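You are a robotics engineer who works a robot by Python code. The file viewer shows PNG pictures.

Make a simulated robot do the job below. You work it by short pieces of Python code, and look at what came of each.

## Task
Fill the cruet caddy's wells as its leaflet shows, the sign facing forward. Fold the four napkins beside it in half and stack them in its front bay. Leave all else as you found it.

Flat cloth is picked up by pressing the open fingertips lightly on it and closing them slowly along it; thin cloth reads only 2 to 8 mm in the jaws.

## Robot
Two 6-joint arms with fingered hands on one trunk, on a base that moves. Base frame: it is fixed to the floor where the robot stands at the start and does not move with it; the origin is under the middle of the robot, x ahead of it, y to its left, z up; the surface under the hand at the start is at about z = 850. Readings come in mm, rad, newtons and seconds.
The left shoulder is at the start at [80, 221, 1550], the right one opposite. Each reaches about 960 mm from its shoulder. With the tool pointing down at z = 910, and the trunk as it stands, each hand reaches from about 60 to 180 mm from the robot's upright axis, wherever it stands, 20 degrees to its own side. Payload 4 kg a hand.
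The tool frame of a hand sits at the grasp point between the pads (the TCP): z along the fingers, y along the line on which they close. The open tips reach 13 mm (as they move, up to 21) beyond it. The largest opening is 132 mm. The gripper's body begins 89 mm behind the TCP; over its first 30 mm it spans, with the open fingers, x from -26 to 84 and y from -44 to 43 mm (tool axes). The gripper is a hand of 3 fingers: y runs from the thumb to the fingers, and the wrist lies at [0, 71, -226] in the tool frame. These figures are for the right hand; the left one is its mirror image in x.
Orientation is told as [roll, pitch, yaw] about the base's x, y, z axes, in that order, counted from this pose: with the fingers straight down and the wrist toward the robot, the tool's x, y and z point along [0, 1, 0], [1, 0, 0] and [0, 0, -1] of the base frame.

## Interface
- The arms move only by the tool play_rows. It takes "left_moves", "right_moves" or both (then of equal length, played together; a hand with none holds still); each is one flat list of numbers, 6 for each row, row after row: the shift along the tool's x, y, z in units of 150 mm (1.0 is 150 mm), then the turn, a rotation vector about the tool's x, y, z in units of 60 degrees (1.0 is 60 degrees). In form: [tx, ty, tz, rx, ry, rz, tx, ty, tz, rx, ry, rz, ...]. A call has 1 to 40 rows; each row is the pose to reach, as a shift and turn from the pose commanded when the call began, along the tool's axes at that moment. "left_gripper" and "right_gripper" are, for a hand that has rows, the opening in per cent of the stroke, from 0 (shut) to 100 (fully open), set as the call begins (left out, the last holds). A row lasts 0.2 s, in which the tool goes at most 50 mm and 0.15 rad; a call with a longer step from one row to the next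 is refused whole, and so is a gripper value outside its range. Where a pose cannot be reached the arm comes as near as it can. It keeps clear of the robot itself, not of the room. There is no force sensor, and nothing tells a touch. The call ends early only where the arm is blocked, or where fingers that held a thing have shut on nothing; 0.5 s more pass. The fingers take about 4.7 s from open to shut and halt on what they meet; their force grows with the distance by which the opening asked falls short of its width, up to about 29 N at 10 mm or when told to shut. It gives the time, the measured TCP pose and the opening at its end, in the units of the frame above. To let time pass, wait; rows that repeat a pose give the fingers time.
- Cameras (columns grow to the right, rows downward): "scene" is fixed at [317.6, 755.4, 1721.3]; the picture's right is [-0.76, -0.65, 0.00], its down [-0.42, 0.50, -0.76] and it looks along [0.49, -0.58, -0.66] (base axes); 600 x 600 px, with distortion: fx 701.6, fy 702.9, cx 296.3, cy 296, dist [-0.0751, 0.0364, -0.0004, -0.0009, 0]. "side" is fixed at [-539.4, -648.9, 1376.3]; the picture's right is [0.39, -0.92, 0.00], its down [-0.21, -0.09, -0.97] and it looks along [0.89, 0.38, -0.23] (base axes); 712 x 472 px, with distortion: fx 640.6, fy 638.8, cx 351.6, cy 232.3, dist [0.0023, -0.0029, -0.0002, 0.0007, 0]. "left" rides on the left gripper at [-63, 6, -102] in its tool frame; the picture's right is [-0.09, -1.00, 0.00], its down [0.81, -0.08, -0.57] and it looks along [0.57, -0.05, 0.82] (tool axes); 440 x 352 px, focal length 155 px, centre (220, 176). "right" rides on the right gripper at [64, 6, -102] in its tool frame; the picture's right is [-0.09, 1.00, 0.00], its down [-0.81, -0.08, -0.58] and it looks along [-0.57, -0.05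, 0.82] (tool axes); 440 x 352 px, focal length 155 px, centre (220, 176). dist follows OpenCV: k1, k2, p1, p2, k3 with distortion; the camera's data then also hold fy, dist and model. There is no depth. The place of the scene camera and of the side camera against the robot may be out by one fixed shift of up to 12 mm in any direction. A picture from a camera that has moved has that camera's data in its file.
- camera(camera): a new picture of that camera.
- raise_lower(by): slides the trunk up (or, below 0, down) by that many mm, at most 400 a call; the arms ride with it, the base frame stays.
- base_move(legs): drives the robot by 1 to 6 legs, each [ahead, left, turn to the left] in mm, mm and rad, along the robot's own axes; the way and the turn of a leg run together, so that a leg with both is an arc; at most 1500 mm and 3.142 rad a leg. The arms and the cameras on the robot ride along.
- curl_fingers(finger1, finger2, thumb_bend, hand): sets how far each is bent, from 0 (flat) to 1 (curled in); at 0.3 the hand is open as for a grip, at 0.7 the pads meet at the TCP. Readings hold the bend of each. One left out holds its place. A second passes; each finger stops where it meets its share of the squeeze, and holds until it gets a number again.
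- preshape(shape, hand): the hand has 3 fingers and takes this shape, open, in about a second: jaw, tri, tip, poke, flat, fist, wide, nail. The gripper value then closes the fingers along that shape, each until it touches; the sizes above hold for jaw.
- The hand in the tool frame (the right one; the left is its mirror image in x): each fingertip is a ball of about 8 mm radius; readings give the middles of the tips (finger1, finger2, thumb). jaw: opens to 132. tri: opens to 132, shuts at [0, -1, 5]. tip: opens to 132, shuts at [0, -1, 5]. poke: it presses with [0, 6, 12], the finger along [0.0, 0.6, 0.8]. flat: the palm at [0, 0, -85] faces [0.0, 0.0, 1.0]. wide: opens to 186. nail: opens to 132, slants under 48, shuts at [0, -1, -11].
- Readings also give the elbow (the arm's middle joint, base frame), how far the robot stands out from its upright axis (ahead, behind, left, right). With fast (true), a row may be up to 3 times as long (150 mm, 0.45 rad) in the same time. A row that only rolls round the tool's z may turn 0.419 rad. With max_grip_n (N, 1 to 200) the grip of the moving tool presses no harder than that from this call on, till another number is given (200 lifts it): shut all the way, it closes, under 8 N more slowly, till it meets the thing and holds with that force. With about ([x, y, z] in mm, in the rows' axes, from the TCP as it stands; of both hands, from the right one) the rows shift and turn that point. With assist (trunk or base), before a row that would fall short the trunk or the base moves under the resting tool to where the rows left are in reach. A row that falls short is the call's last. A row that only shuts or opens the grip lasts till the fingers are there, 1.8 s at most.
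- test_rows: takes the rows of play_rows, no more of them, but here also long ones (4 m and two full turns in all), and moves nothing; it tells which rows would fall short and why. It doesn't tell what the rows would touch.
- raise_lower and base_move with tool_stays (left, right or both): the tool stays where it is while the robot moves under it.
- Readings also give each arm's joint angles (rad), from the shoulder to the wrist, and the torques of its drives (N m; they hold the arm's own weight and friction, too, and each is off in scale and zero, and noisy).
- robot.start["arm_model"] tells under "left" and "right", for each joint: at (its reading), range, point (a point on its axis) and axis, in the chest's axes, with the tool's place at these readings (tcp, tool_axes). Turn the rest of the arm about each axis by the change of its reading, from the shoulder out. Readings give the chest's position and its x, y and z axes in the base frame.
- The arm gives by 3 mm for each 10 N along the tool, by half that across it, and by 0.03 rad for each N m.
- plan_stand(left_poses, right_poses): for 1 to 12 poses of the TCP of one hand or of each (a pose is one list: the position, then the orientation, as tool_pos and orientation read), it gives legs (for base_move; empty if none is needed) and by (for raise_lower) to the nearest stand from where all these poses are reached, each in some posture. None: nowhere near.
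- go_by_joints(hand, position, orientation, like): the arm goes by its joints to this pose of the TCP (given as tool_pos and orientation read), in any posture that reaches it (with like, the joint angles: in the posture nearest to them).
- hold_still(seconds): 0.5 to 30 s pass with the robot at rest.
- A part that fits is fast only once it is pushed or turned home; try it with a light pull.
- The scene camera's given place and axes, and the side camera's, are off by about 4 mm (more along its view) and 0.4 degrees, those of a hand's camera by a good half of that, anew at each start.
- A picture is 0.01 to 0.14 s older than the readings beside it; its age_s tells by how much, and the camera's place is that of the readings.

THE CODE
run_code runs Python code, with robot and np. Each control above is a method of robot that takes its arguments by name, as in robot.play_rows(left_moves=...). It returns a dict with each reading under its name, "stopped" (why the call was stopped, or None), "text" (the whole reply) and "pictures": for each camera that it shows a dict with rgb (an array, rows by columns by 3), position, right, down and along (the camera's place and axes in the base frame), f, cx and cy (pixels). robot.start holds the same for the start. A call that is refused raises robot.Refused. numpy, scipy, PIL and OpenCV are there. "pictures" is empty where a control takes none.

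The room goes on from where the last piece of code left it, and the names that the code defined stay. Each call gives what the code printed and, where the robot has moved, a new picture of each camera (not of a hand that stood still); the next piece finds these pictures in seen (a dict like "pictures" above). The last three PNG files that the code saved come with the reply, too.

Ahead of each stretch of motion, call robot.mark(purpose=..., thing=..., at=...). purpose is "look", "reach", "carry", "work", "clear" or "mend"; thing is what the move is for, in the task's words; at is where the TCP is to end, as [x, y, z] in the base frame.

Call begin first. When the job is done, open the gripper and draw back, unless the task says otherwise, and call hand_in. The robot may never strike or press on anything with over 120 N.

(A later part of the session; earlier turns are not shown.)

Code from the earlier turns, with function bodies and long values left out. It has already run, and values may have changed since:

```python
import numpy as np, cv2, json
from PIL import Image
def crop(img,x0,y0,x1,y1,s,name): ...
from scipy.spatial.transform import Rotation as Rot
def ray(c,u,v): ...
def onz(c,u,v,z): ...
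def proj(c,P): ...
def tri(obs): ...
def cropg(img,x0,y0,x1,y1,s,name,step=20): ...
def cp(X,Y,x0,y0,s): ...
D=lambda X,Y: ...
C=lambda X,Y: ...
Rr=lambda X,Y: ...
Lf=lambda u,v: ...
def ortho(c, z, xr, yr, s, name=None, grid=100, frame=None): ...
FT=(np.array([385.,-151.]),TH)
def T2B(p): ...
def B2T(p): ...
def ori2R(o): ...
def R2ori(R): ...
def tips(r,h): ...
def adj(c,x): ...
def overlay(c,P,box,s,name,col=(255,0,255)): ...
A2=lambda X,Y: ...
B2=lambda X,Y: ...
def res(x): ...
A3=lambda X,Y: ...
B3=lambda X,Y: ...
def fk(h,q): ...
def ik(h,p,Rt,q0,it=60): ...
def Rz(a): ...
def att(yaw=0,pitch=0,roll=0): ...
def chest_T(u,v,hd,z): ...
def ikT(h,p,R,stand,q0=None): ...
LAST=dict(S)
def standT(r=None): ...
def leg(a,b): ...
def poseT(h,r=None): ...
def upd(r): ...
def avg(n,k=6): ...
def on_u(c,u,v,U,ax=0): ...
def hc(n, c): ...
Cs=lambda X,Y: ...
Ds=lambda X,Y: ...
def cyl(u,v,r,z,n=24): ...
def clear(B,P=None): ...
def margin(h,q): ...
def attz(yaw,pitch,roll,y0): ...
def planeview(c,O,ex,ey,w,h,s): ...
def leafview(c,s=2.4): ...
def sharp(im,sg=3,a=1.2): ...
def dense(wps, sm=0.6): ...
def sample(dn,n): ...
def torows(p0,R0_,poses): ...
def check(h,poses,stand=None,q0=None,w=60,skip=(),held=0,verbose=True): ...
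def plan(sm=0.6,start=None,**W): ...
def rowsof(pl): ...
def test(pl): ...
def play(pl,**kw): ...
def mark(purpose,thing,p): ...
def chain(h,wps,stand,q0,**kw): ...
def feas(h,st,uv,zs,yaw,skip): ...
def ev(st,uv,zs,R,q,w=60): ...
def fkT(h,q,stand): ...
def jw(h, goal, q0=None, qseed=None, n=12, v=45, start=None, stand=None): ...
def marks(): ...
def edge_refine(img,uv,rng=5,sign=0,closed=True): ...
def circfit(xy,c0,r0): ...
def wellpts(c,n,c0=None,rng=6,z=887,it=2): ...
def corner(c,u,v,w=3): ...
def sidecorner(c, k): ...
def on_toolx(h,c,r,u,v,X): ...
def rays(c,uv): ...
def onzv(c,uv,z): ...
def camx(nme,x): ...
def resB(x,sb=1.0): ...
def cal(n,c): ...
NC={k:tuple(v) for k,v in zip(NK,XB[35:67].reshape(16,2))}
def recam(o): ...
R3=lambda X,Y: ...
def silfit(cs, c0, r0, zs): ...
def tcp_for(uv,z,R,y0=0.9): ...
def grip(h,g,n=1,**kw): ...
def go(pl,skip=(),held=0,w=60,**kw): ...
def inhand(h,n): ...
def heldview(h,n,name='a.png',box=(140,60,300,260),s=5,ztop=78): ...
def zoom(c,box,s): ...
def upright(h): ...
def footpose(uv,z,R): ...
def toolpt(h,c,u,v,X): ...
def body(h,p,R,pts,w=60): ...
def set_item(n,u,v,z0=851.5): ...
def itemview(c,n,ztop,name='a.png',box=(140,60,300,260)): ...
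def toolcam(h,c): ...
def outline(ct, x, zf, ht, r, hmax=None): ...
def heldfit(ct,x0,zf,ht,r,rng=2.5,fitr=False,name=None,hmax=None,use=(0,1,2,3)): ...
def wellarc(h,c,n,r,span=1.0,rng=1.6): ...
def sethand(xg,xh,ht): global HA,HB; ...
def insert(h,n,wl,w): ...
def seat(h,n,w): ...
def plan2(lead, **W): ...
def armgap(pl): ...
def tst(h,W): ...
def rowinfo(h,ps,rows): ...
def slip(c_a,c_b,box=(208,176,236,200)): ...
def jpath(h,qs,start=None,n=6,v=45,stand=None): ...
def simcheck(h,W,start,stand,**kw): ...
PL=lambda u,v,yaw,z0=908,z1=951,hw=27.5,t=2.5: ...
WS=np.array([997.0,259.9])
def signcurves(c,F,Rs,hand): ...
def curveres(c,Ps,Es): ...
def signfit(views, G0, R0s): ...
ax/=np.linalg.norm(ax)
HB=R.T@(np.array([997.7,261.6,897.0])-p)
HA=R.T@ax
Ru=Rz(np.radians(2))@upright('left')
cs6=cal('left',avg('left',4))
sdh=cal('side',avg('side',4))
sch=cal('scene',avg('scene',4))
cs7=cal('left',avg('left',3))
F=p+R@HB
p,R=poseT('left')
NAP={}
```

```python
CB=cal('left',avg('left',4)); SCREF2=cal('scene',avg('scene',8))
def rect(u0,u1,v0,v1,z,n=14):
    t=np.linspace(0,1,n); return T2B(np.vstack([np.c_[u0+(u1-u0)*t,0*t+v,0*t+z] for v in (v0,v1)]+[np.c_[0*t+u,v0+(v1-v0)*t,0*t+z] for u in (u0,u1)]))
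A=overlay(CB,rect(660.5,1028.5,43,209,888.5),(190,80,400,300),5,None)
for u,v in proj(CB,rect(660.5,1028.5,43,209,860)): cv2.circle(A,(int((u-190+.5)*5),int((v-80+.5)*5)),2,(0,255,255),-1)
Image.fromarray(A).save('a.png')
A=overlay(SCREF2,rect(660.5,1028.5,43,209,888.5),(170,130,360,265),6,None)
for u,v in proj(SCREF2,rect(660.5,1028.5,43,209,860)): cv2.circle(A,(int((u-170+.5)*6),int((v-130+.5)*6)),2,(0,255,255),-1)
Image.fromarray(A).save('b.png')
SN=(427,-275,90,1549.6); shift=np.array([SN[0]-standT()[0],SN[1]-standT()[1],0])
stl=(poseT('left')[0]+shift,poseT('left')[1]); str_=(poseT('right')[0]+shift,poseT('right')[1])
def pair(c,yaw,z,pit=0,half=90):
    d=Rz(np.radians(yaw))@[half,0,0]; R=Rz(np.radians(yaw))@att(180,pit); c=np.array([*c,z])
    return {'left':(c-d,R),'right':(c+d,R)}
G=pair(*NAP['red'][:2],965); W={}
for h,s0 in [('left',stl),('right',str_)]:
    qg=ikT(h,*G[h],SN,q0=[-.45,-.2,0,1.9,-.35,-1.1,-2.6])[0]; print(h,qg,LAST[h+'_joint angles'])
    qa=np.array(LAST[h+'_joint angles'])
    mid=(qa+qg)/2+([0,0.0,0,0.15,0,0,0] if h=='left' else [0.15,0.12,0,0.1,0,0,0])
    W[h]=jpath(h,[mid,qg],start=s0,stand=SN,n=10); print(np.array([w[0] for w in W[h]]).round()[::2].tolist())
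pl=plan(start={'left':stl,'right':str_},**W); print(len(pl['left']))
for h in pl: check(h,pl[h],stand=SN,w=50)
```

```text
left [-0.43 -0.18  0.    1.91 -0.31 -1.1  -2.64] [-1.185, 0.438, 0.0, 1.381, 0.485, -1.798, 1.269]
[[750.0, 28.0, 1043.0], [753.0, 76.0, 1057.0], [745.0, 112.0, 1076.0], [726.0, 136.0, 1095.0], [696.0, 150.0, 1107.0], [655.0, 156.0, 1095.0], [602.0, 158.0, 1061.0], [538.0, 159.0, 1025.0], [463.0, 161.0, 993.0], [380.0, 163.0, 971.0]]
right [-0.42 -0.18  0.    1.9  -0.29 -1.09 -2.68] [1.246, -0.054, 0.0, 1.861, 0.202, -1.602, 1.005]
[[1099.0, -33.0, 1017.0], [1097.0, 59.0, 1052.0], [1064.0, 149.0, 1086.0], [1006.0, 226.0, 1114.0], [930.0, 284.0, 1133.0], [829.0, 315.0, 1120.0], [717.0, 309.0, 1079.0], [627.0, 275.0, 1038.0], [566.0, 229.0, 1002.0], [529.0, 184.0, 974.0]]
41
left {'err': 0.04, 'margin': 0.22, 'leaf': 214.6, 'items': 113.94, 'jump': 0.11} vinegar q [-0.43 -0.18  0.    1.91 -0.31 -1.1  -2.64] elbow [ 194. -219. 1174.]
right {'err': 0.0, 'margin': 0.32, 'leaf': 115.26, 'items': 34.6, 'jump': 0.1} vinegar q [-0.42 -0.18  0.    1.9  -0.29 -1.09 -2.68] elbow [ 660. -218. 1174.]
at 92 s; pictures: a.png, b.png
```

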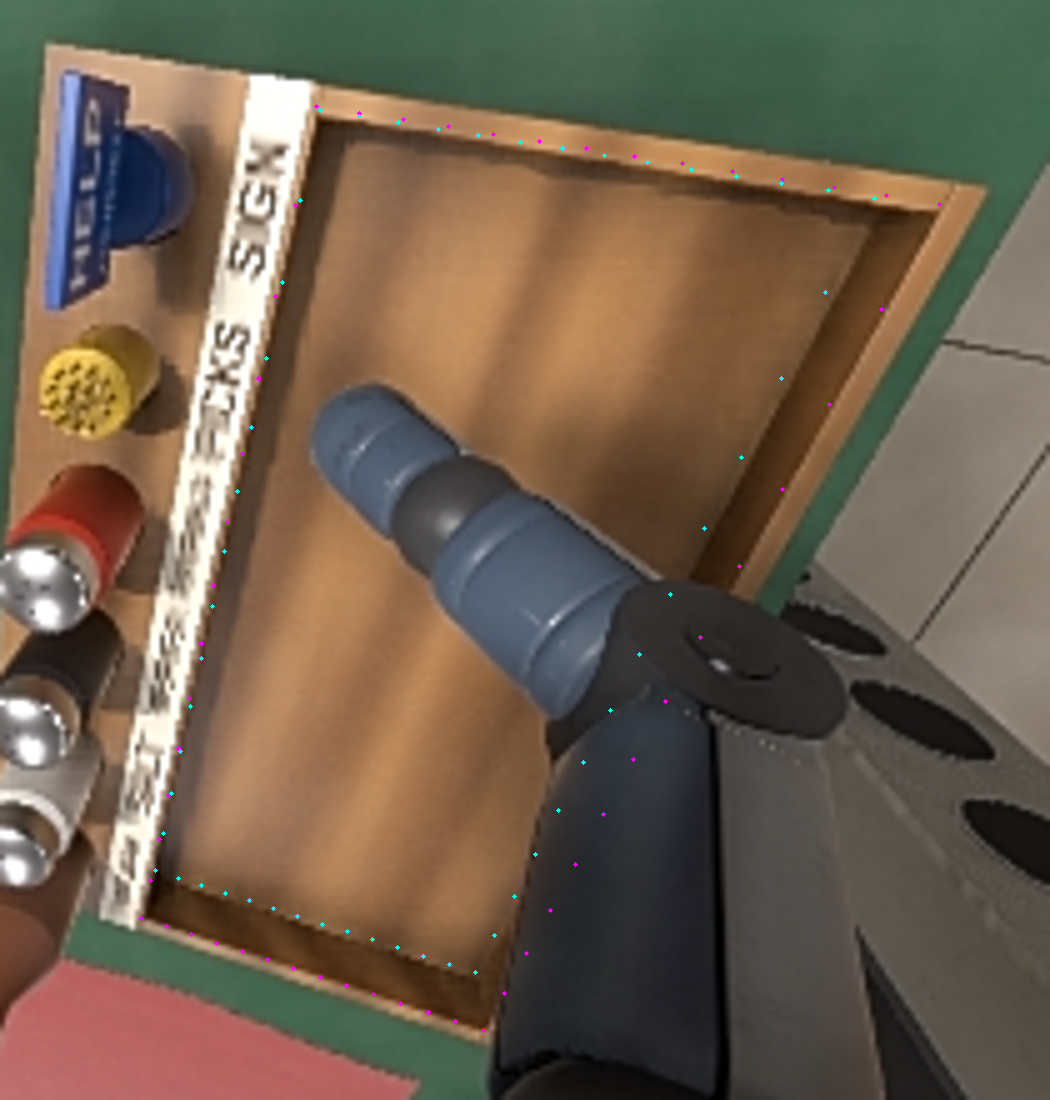

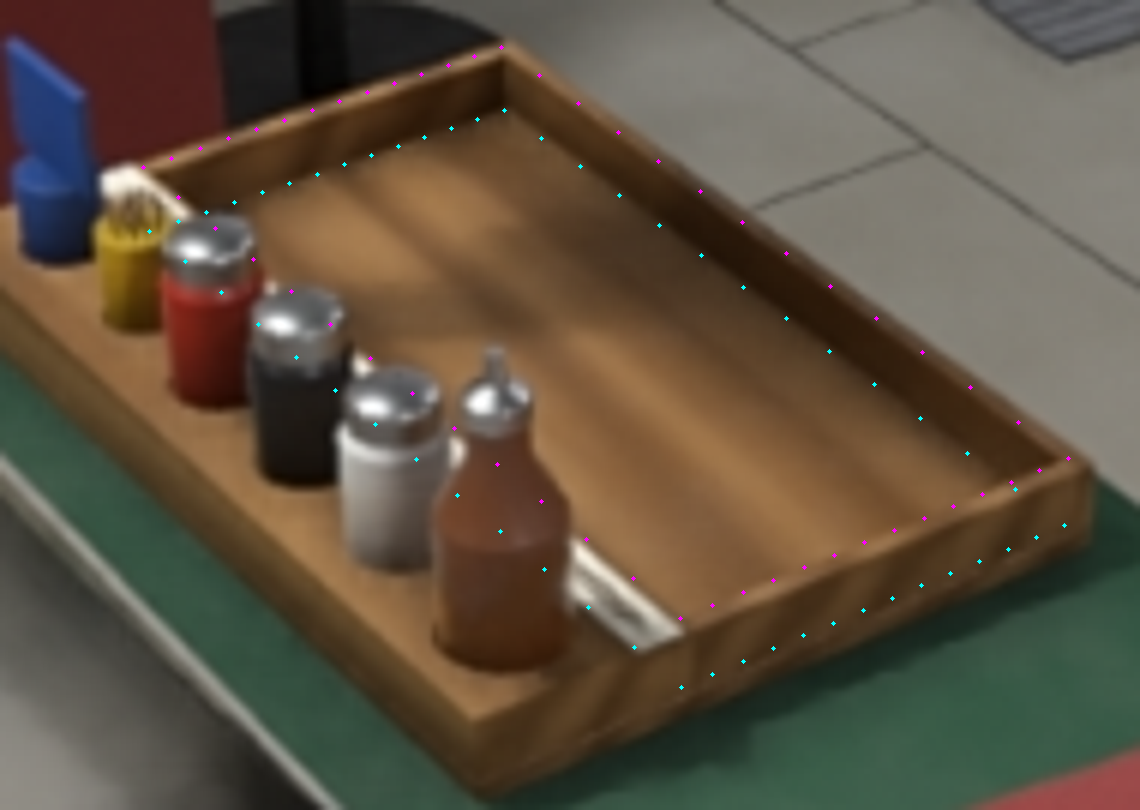

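```python
mark('reach','red napkin',G['left'][0])
r=upd(robot.base_move(legs=[leg(standT()[:3],SN[:3])])); print(standT())
st=standT(); G=pair(*NAP['red'][:2],975); W={}
for h in ['left','right']:
    qg=ikT(h,*G[h],st,q0=[-.45,-.2,0,1.9,-.35,-1.1,-2.6])[0]; qa=np.array(LAST[h+'_joint angles'])
    mid=(qa+qg)/2+([0.05,-0.1,0,0.1,0,0,0] if h=='left' else [0.05,0.0,0,0.15,0,-0.1,0])
    W[h]=jpath(h,[mid,qg],n=10); W[h][-1]=(*G[h],45)
def plan_n(n,sm=0.6,**W): return {h:sample(dense([(*poseT(h),0)]+[(np.array(w[0],float),w[1],w[2]) for w in ws],sm),n) for h,ws in W.items()}
pl=plan_n(39,**W); print(armgap(pl))
for h in pl: check(h,pl[h],w=50); print(max(Rot.from_matrix(a[1]@b[1].T).magnitude() for a,b in zip(pl[h][:-1],pl[h][1:])))
print(robot.test_rows(**rowsof(pl))['text'].split('\n')[0][:400])
```

```text
(np.float64(428.9599761296275), np.float64(-271.4722801297941), np.float64(89.26558382359859), 1549.5)
36
left {'err': 0.03, 'margin': 0.22, 'leaf': 222.81, 'items': 113.1, 'jump': 0.12} vinegar q [-0.42 -0.2   0.    1.95 -0.31 -1.13 -2.65] elbow [ 194. -218. 1175.]
0.09714925077563465
right {'err': 0.0, 'margin': 0.32, 'leaf': 141.31, 'items': 20.0, 'jump': 0.1} vinegar q [-0.45 -0.17  0.    1.93 -0.29 -1.12 -2.68] elbow [ 663. -216. 1174.]
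0.14309986114907347
left hand would fall short: row 39 (row 39: joint 5 at its end (1 is at the shoulder); short by 3.0 mm and 4.433 rad; another posture of the arm reaches the last pose; with assist the robot looks for a place from which the rows are in reach)
at 95 s; pictures: scene, right, left, side
```

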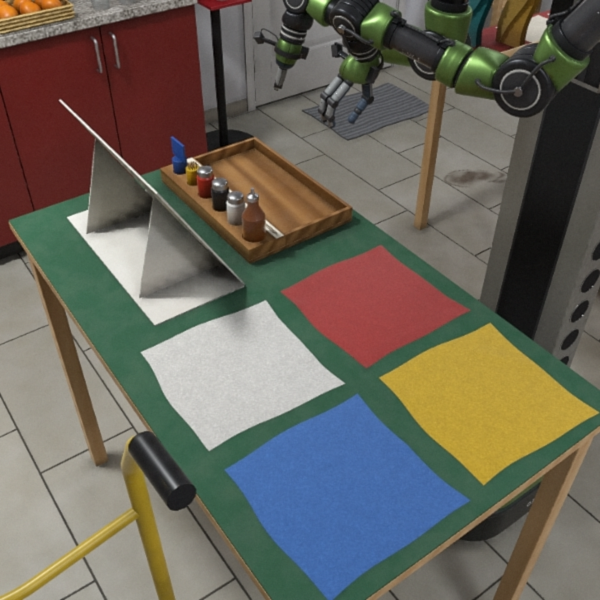

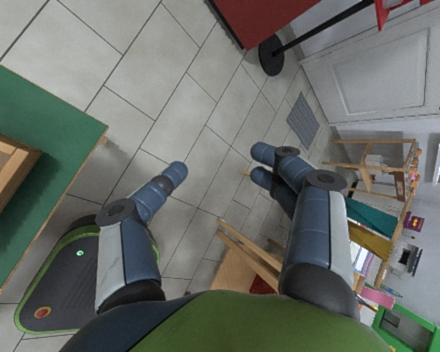

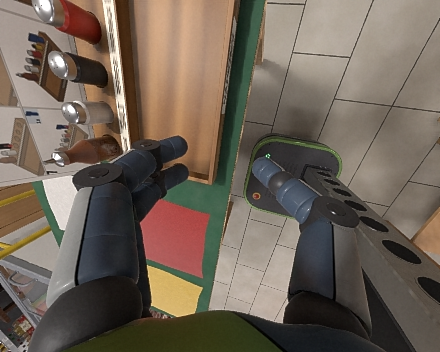

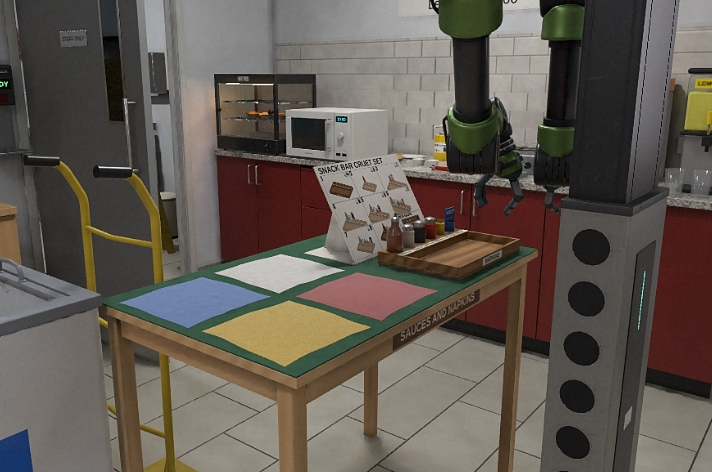

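```python
def torows(p0,R0_,poses):
    out=[]; prev=np.zeros(3)
    for p,R in poses:
        v=Rot.from_matrix(R0_.T@R).as_rotvec(); a=np.linalg.norm(v)
        if a>1e-6:
            v2=v*(1-2*np.pi/a)
            if np.linalg.norm(v2-prev)<np.linalg.norm(v-prev): v=v2
        prev=v; out+=list(R0_.T@(p-p0)/150)+list(v/np.radians(60))
    return [float(x) for x in out]
G=pair(*NAP['red'][:2],985); W={}
for h in ['left','right']:
    qg=ikT(h,*G[h],st,q0=[-.45,-.2,0,1.9,-.35,-1.1,-2.6])[0]; qa=np.array(LAST[h+'_joint angles'])
    mid=(qa+qg)/2+([0.1,-0.1,0,0.1,0,0,0] if h=='left' else [0.05,0.0,0,0.22,0,-0.1,0])
    W[h]=jpath(h,[mid,qg],n=10); W[h][-1]=(*G[h],45)
pl=plan_n(40,**W); print(armgap(pl))
for h in pl:
    check(h,pl[h],w=50); rv=np.array(rowsof(pl)[h+'_moves']).reshape(-1,6)[:,3:]*np.radians(60); print(np.linalg.norm(np.diff(rv,axis=0),axis=1).max(),np.linalg.norm(rv,axis=1).max())
t=robot.test_rows(**rowsof(pl))['text'].split('\n')[0][:400]; print(t)
if 'every' in t:
    try: play(pl,right_gripper=38)
    except robot.Refused as e: print('refused',e)
print(LAST['left_joint angles'],LAST['right_joint angles'],standT())
```

```text
36
left {'err': 0.05, 'margin': 0.22, 'leaf': 219.15, 'items': 101.75, 'jump': 0.12} vinegar q [-0.42 -0.2   0.    1.98 -0.31 -1.16 -2.66] elbow [ 194. -217. 1175.]
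0.11699016846118747 3.144463135069152
right {'err': 0.0, 'margin': 0.31, 'leaf': 150.5, 'items': 45.4, 'jump': 0.1} vinegar q [-0.45 -0.17  0.    1.96 -0.29 -1.15 -2.69] elbow [ 662. -215. 1174.]
0.2945191803802905 5.248031329060891
every row is in reach
left 40 rows; at [336.8 164.  984.6] err [-0.7  0.1 -0.4] rot [ 0.   -0.29  0.22] w 50.2
right 40 rows; at [516.8 165.9 984.9] err [-0.7 -0.1 -0.1] rot [ 0.17 -0.11 -0.01] w 49.6
[-0.407, -0.195, 0.0, 1.983, -0.298, -1.152, -2.672] [-0.457, -0.166, 0.0, 1.955, -0.302, -1.152, -2.679] (np.float64(429.03200794348237), np.float64(-271.3505779613961), np.float64(89.26558382359859), 1549.6)
at 104 s; pictures: scene, right, left, side
```

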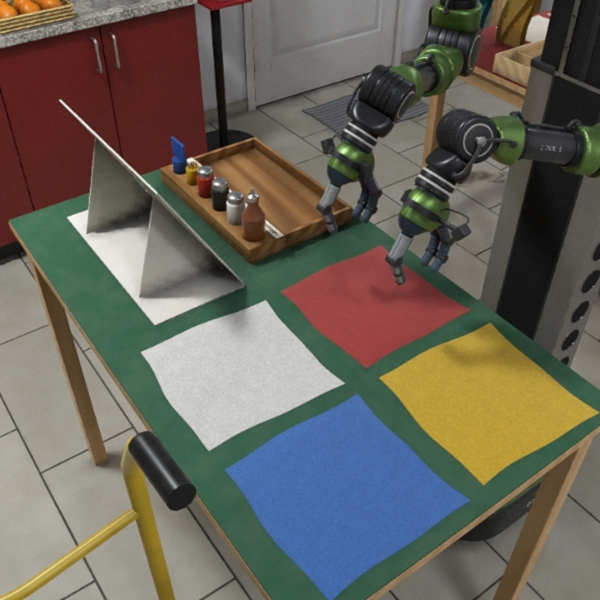

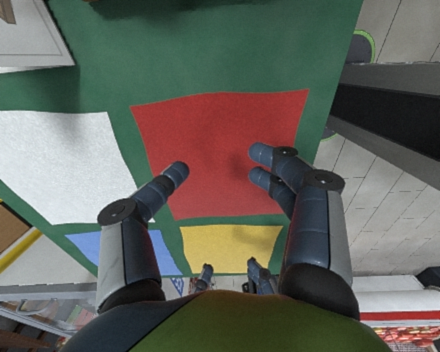

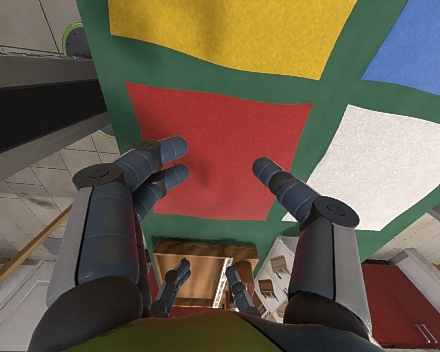

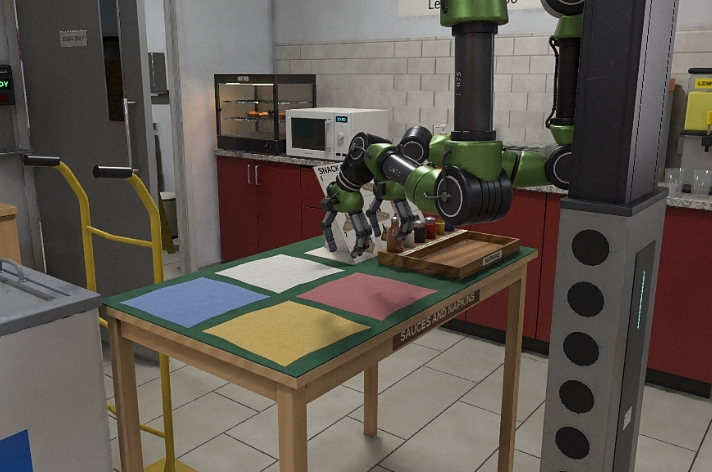

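```python
def napcorners(k,cs,z=852.4):
    out={}
    for s in ['--','+-','++','-+']:
        P=[]
        for c in cs:
            uv=proj(c,T2B([*NC[k+s],z]))[0]
            if not(4<uv[0]<436 and 4<uv[1]<348): continue
            x=sidecorner(c,k+s)
            if x is not None: P.append(onzv(c,x[None],z)[0].round(1))
        out[s]=P; print(k+s,np.round(NC[k+s],1),P)
    return out
cl,cr=cal('left',avg('left',3)),cal('right',avg('right',3))
napcorners('r',[cl,cr])
mark('reach','red napkin',pair(*NAP['red'][:2],864)['left'][0])
r=upd(robot.raise_lower(by=-70)); print(standT(),poseT('left')[0],poseT('right')[0])
cl,cr=cal('left',avg('left',3)),cal('right',avg('right',3))
napcorners('r',[cl,cr]); print(LAST['left_fingertips'],LAST['right_fingertips'])
```

```text
r-- [303.8  37.4] [array([304.2,  36.6])]
r+- [553.3  41.2] [array([553.8,  42.1])]
r++ [550.8 292.5] [array([552.1, 292.8]), array([552.2, 294.1])]
r-+ [302.1 288.6] [array([303.3, 288.2]), array([301.5, 290.4])]
(np.float64(429.03200794348237), np.float64(-271.3505779613961), np.float64(89.26558382359859), 1479.5) [336.83 163.99 914.8 ] [517.02 165.8  915.5 ]
r-- [303.8  37.4] [array([304.2,  36.9])]
r+- [553.3  41.2] [array([554.9,  45.1]), array([553.8,  41.9])]
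r++ [550.8 292.5] [array([553.1, 292.7]), array([552.1, 293.1])]
r-+ [302.1 288.6] [array([303. , 288.9]), array([301.3, 290.6])]
[[-12.1, 32.9, 5.0], [12.3, 32.6, 5.7], [-0.5, -34.4, 4.1]] [[12.3, 32.6, 4.4], [-13.0, 33.8, 5.5], [-0.2, -34.7, 3.3]]
at 106 s; pictures: scene, right, left, side
```

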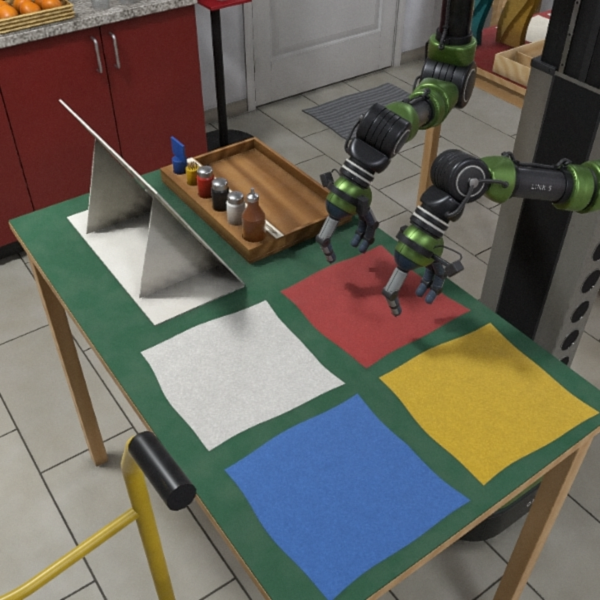

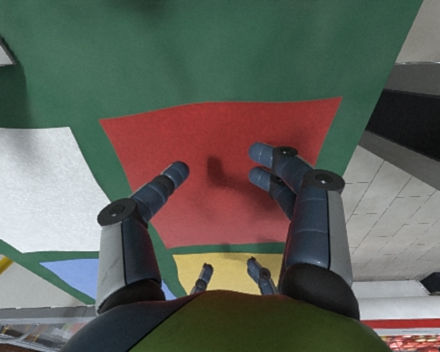

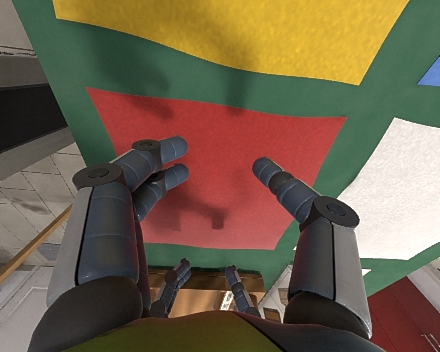

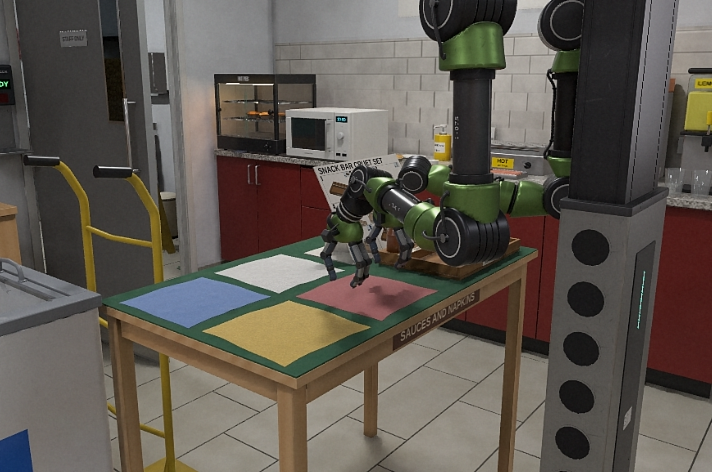

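```python
NAP['red']=(np.array([428,165.3]),0.9)
def touch(n,z=863.3,pre=None,**kw):
    Ga,Gb=pair(*NAP[n][:2],z+9,-1.2),pair(*NAP[n][:2],z,-1.2); W={}
    for h in Ga:
        off=-Gb[h][1]@[0,-0.7,4.6]*[1,1,0]
        W[h]=(pre[h] if pre else [])+[(Ga[h][0]+off,Ga[h][1],25),(Gb[h][0]+off,Gb[h][1],4)]
    t0={h:np.array(LAST[h+'_joint torques']) for h in W}
    r=go(plan(sm=0.4,**W),w=50,**kw)
    for h in W: print(h,r[h+'_fingertips'],r[h+'_bend'],np.array(r[h+'_joint torques'])-t0[h])
touch('red')
```

```text
left {'err': 0.03, 'margin': 0.35, 'leaf': 285.16, 'items': 286.93, 'jump': 0.06} vinegar q [-0.42 -0.19  0.    1.83 -0.32 -1.04 -2.62] elbow [ 196. -215. 1104.]
right {'err': 0.03, 'margin': 0.32, 'leaf': 143.03, 'items': 101.09, 'jump': 0.06} vinegar q [-0.44 -0.17  0.    1.8  -0.29 -1.03 -2.66] elbow [ 661. -213. 1104.]
left 6 rows; at [338.2 163.2 865.1] err [ 0.1 -0.1  1.8] rot [ 0.29 -0.11  0.01] w 50.2
right 6 rows; at [518.  166.4 865.5] err [0.  0.3 2.2] rot [ 0.51 -0.11 -0.34] w 49.6
left [[-12.1, 32.9, 5.0], [12.3, 32.6, 5.7], [-0.5, -34.4, 4.1]] [0.55, 0.55, 0.55] [ 0.08 -2.86  0.03 -1.39  0.07 -0.48 -0.07]
right [[12.3, 32.6, 4.4], [-13.0, 33.8, 5.5], [-0.2, -34.7, 3.3]] [0.55, 0.55, 0.55] [-0.11 -1.31 -0.01 -1.41  0.07 -0.54  0.04]
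at 107 s; pictures: scene, right, left, side
```

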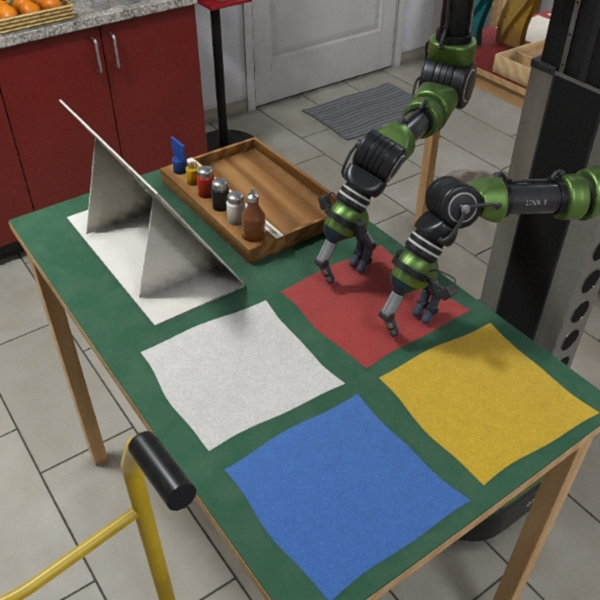

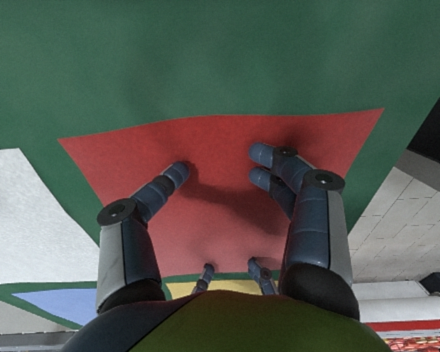

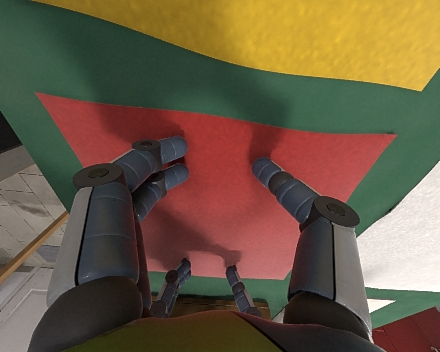

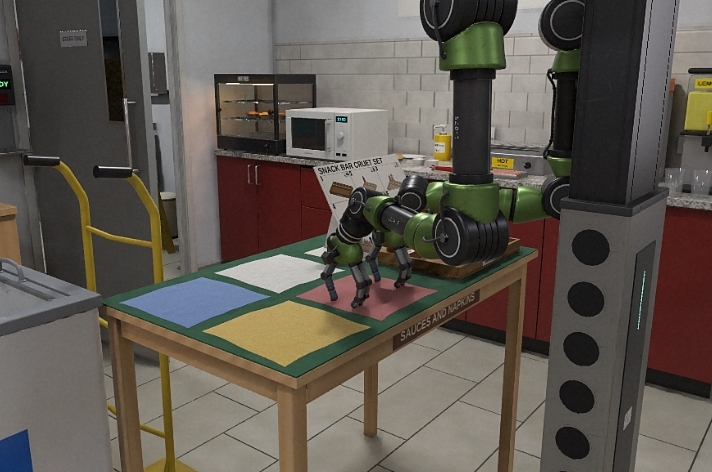

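```python
b0={h:avg(h,2) for h in ['left','right']}
mark('work','red napkin: fold in half',poseT('left')[0])
def grip2(g,**kw):
    r=upd(robot.play_rows(left_moves=[0.]*6,right_moves=[0.]*6,left_gripper=g,right_gripper=g,**kw))
    for h in ['left','right']: print(h,'width',r[h+'_width'],r[h+'_fingertips'],r[h+'_bend'],poseT(h)[0].round(1))
    return r
r=grip2(0,max_grip_n=20); print(r['clock'])
b1={h:avg(h,2) for h in ['left','right']}
Image.fromarray(np.vstack([np.hstack([zoom(b[h],(130,100,320,210),4) for h in b]) for b in (b0,b1)])).save('a.png')
```

```text
STOPPED stopped in row 1 (left hand): the held thing left the tool; the commanded pose is now the measured one
left width 0.2 [[-12.0, 3.5, 4.2], [12.0, 0.1, 5.1], [-0.2, -16.1, 3.9]] [0.71, 0.73, 0.67] [338.4 164.2 865.8]
right width 7.8 [[11.1, -5.7, -0.6], [-12.3, -8.5, 1.2], [0.3, -14.2, 0.2]] [0.76, 0.77, 0.63] [518.  167.  864.1]
110.8
at 112 s; pictures: scene, right, left, side, a.png
```

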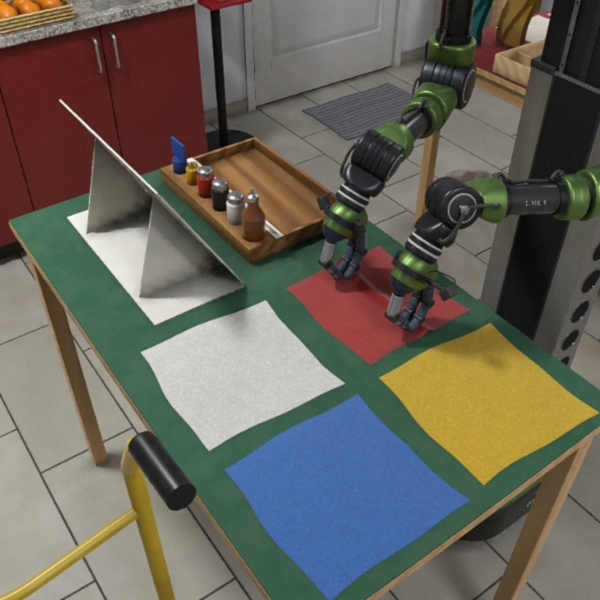

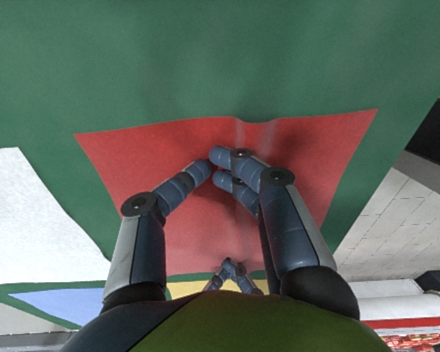

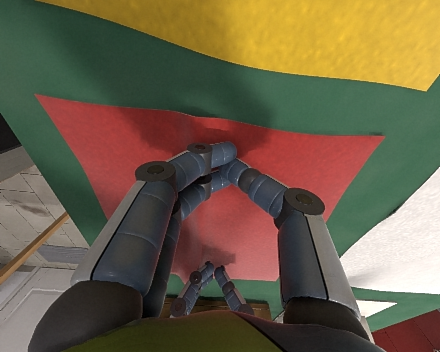

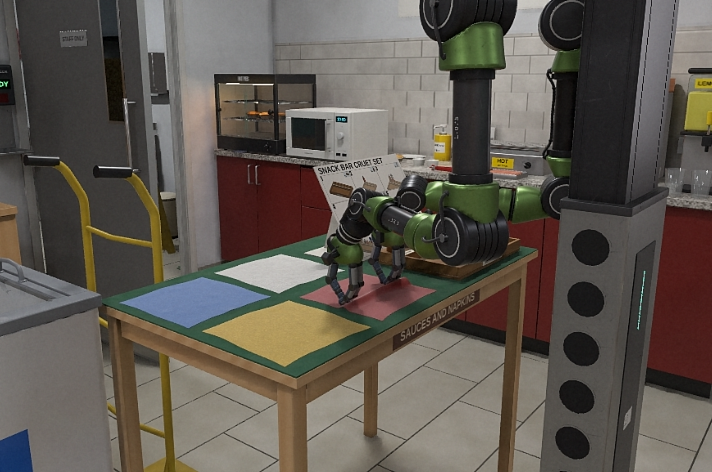

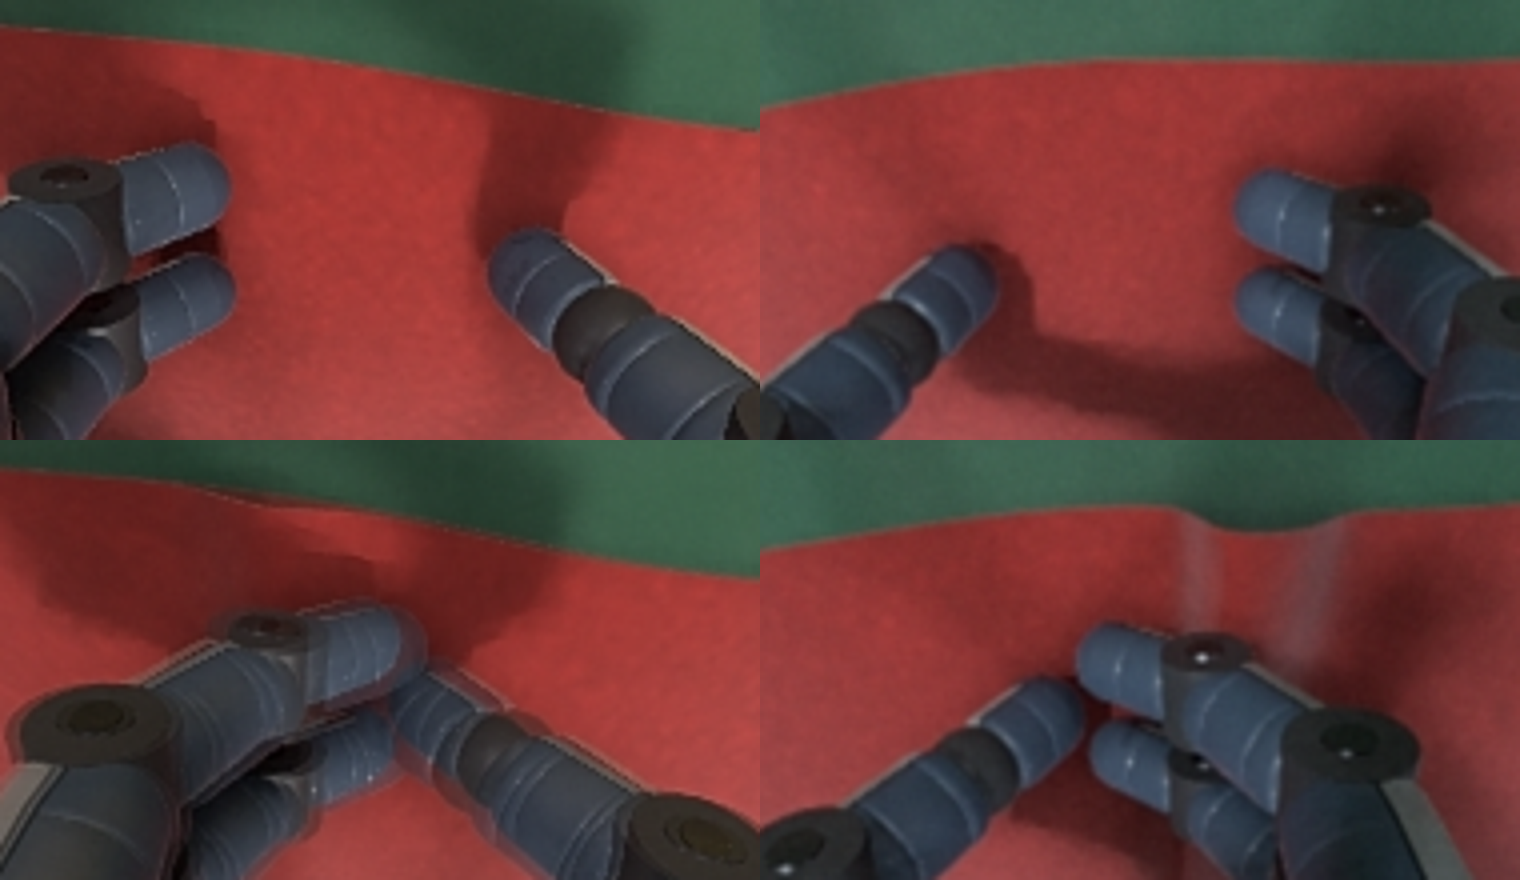

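```python
cl,cr=cal('left',avg('left',3)),cal('right',avg('right',3)); sc_=cal('scene',avg('scene',4))
r=upd(robot.camera(camera='side'))
for h in ['left','right']: print(h,LAST[h+'_width'],LAST[h+'_fingertips'],poseT(h)[0])
fr=lambda c:ortho(c,852.4,(280,580),(10,320),1.6,None,grid=50,frame=FT)
Image.fromarray(np.hstack([fr(cl),fr(cr),fr(sc_)])).save('a.png')
Image.fromarray(zoom(avg('side',4),(285,255,445,330),8)).save('b.png')
```

```text
left 0.2 [[-12.0, 3.5, 4.2], [12.0, 0.1, 5.1], [-0.2, -16.1, 3.9]] [338.43 164.19 865.8 ]
right 7.8 [[11.1, -5.7, -0.6], [-12.3, -8.5, 1.2], [0.3, -14.2, 0.2]] [517.96 166.97 864.1 ]
at 112 s; pictures: a.png, b.png
```

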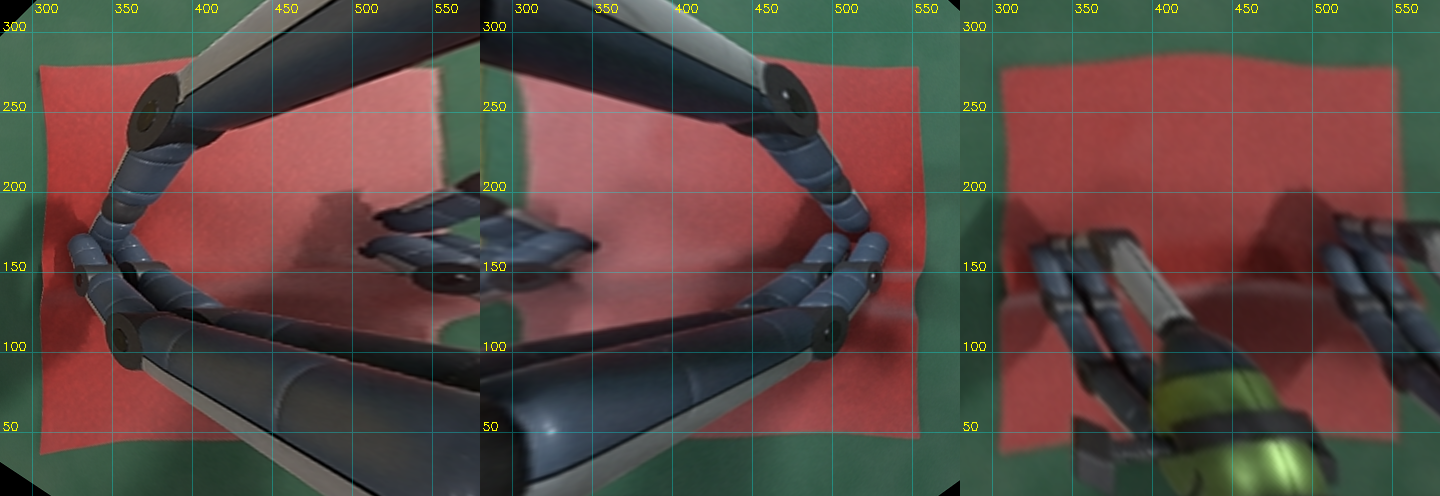

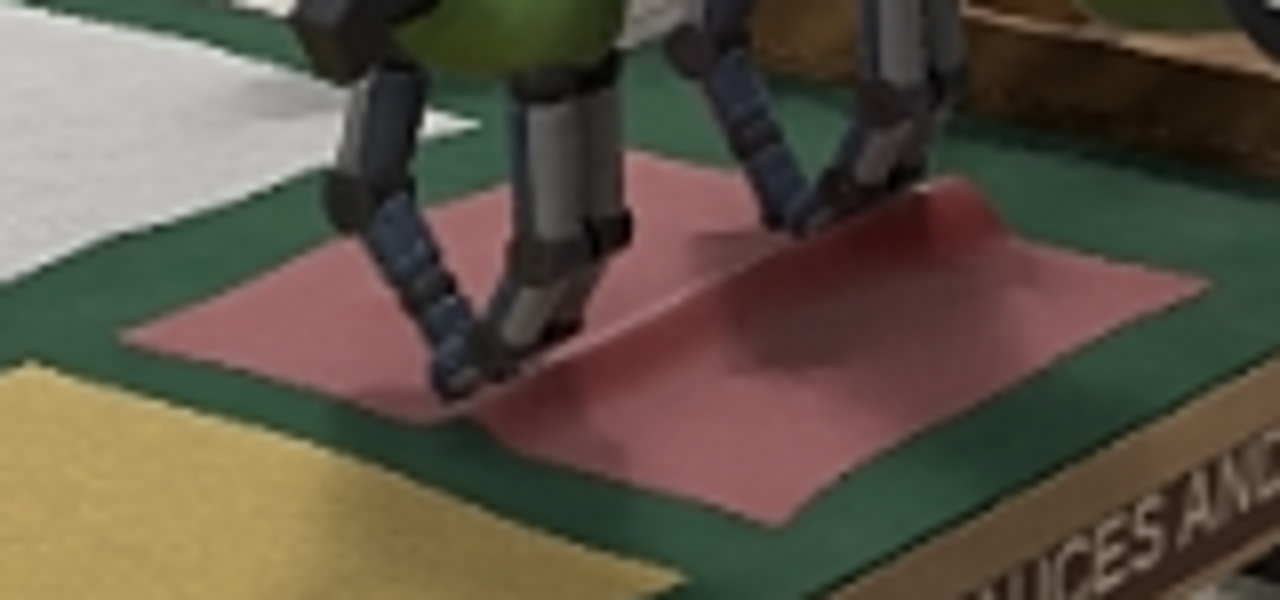

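```python
mark('mend','red napkin: grip anew',pair((428,158),0.9,895)['left'][0])
G=pair((428,158),0.6,897,0)
W={h:[(poseT(h)[0]+[0,0,22],poseT(h)[1],25),(*G[h],12)] for h in G}
pl=plan(sm=0.4,**W); pl={h:v+[v[-1]]*max(0,10-len(v)) for h,v in pl.items()}
go(pl,left_gripper=48,right_gripper=48)
for h in ['left','right']: print(h,LAST[h+'_width'],LAST[h+'_fingertips'],LAST[h+'_bend'])
cl,cr=cal('left',avg('left',3)),cal('right',avg('right',3)); sc_=cal('scene',avg('scene',4))
Image.fromarray(np.hstack([fr(cl),fr(cr),fr(sc_)])).save('a.png')
Image.fromarray(zoom(avg('side',4),(285,255,445,330),8)).save('b.png')
```

```text
left {'err': 0.01, 'margin': 0.37, 'leaf': 284.52, 'items': 287.9, 'jump': 0.04} vinegar q [-0.43 -0.22  0.    1.94 -0.32 -1.11 -2.63] elbow [ 191. -224. 1105.]
right {'err': 0.02, 'margin': 0.32, 'leaf': 141.13, 'items': 101.71, 'jump': 0.05} vinegar q [-0.46 -0.19  0.    1.92 -0.3  -1.1  -2.66] elbow [ 666. -222. 1105.]
left 10 rows; at [337.9 156.2 893.8] err [-0.1 -0.8 -3.2] rot [-0.52 -0.01  0.3 ] w 63.2
right 10 rows; at [517.7 158.7 897.1] err [-0.3 -0.2  0.1] rot [ 0.    0.   -0.04] w 63.2
left 63.2 [[-12.0, 40.5, 5.4], [12.3, 40.0, 4.5], [-0.8, -40.1, 4.0]] [0.51, 0.51, 0.51]
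right 63.2 [[11.8, 38.7, 5.0], [-12.0, 40.0, 6.3], [0.5, -41.3, 3.7]] [0.51, 0.51, 0.51]
at 114 s; pictures: scene, right, left, side, a.png, b.png
```

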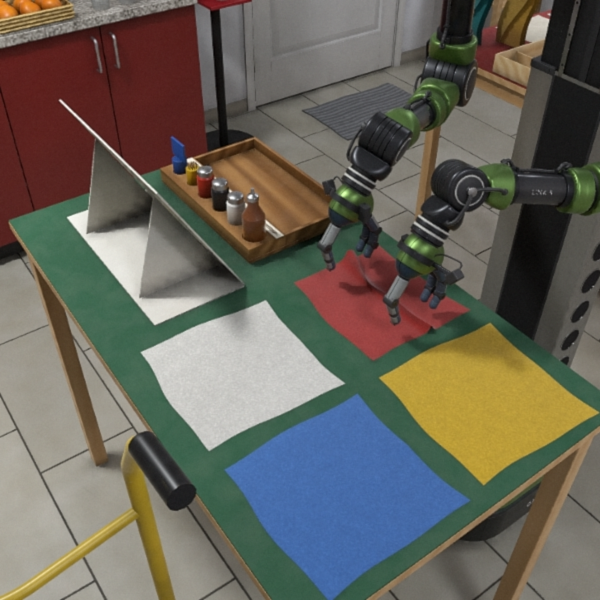

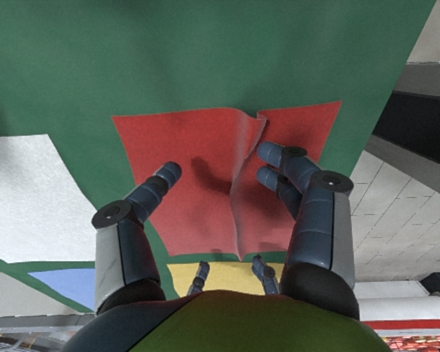

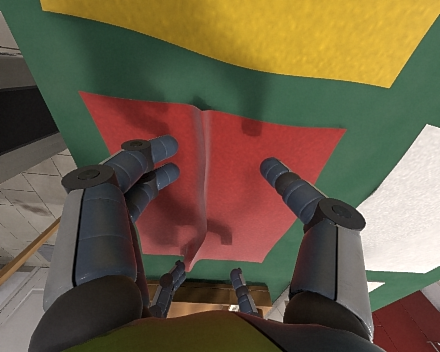

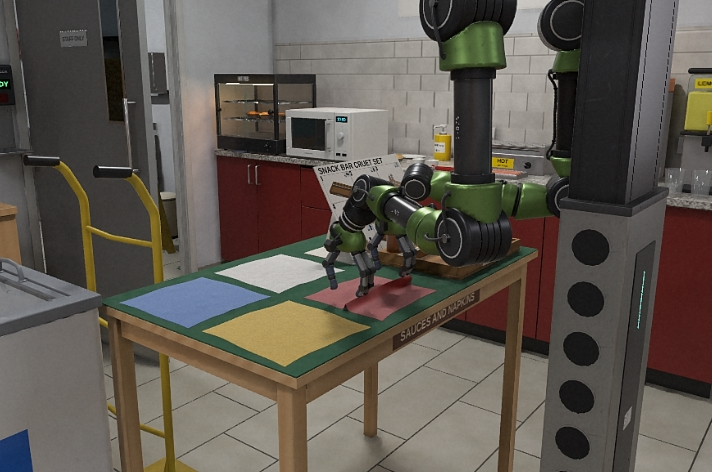

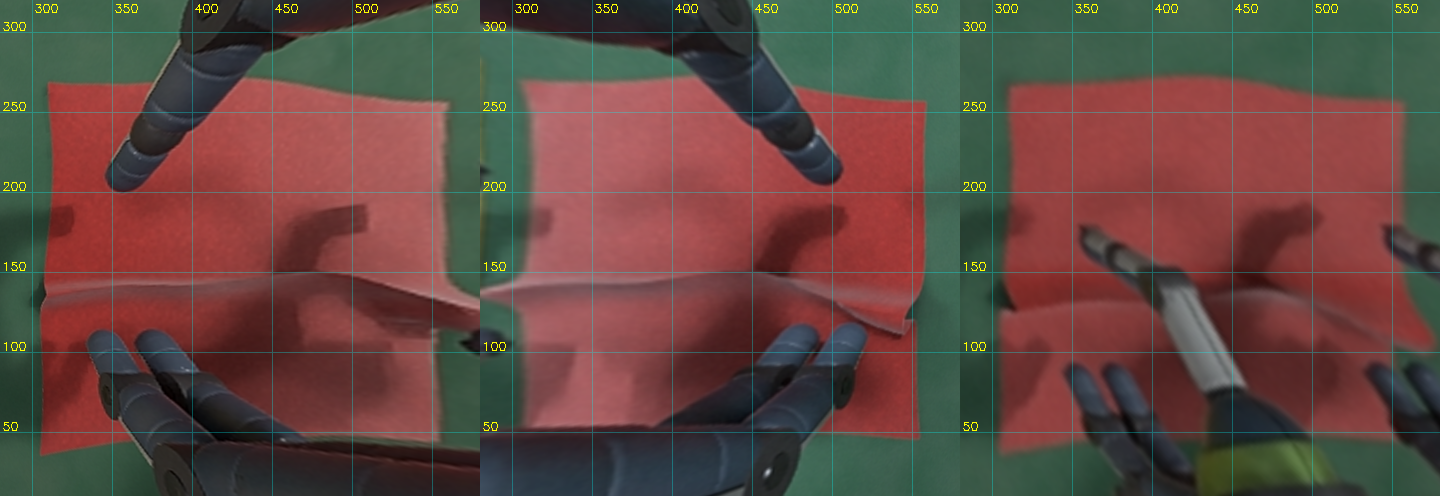

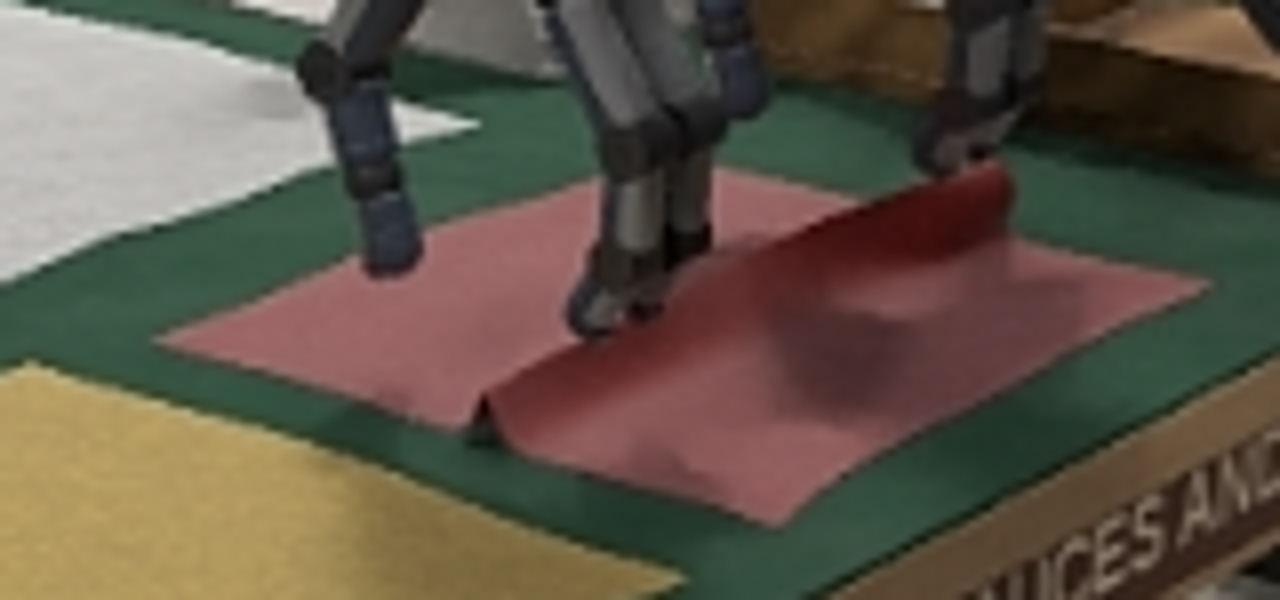

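```python
def touch(c,yaw,z=863.0,pre=None,w=50,pit=0,half=90,**kw):
    Ga,Gb=pair(c,yaw,z+9,pit,half),pair(c,yaw,z,pit,half); W={}
    for h in Ga:
        off=-Gb[h][1]@[0,-0.5,4.6]*[1,1,0]
        W[h]=(pre[h] if pre else [])+[(Ga[h][0]+off,Ga[h][1],25),(Gb[h][0]+off,Gb[h][1],4)]
    t0={h:np.array(LAST[h+'_joint torques']) for h in W}
    r=go(plan(sm=0.4,**W),w=w,**kw)
    for h in W: print(h,r[h+'_fingertips'],r[h+'_bend'],np.array(r[h+'_joint torques'])-t0[h])
touch((429,152.5),-0.3,862.8)
b0={h:avg(h,2) for h in ['left','right']}
Image.fromarray(np.hstack([zoom(b0[h],(130,100,320,210),4) for h in b0])).save('a.png')
```

```text
left {'err': 0.03, 'margin': 0.38, 'leaf': 288.34, 'items': 290.32, 'jump': 0.05} vinegar q [-0.44 -0.23  0.    1.85 -0.33 -1.01 -2.61] elbow [ 189. -228. 1106.]
right {'err': 0.04, 'margin': 0.36, 'leaf': 154.35, 'items': 113.02, 'jump': 0.04} vinegar q [-0.47 -0.21  0.    1.84 -0.34 -1.01 -2.59] elbow [ 669. -228. 1105.]
left 5 rows; at [338.8 151.9 864.9] err [-0.2 -0.6  2.1] rot [ 0.   0.  -0.4] w 62.7
right 5 rows; at [519.  151.1 865.4] err [ 0.  -0.4  2.6] rot [0.12 0.4  0.  ] w 63.2
left [[-11.5, 38.3, 4.8], [11.4, 38.7, 5.4], [-0.8, -40.1, 4.0]] [0.51, 0.51, 0.51] [ 0.33 -0.42 -0.19 -1.55  0.45 -0.11  0.05]
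right [[11.8, 38.7, 5.0], [-11.4, 39.9, 4.9], [0.5, -41.3, 3.7]] [0.51, 0.51, 0.51] [ 0.3  -0.84 -0.09 -3.27  0.39 -0.27  0.08]
at 115 s; pictures: scene, right, left, side, a.png
```

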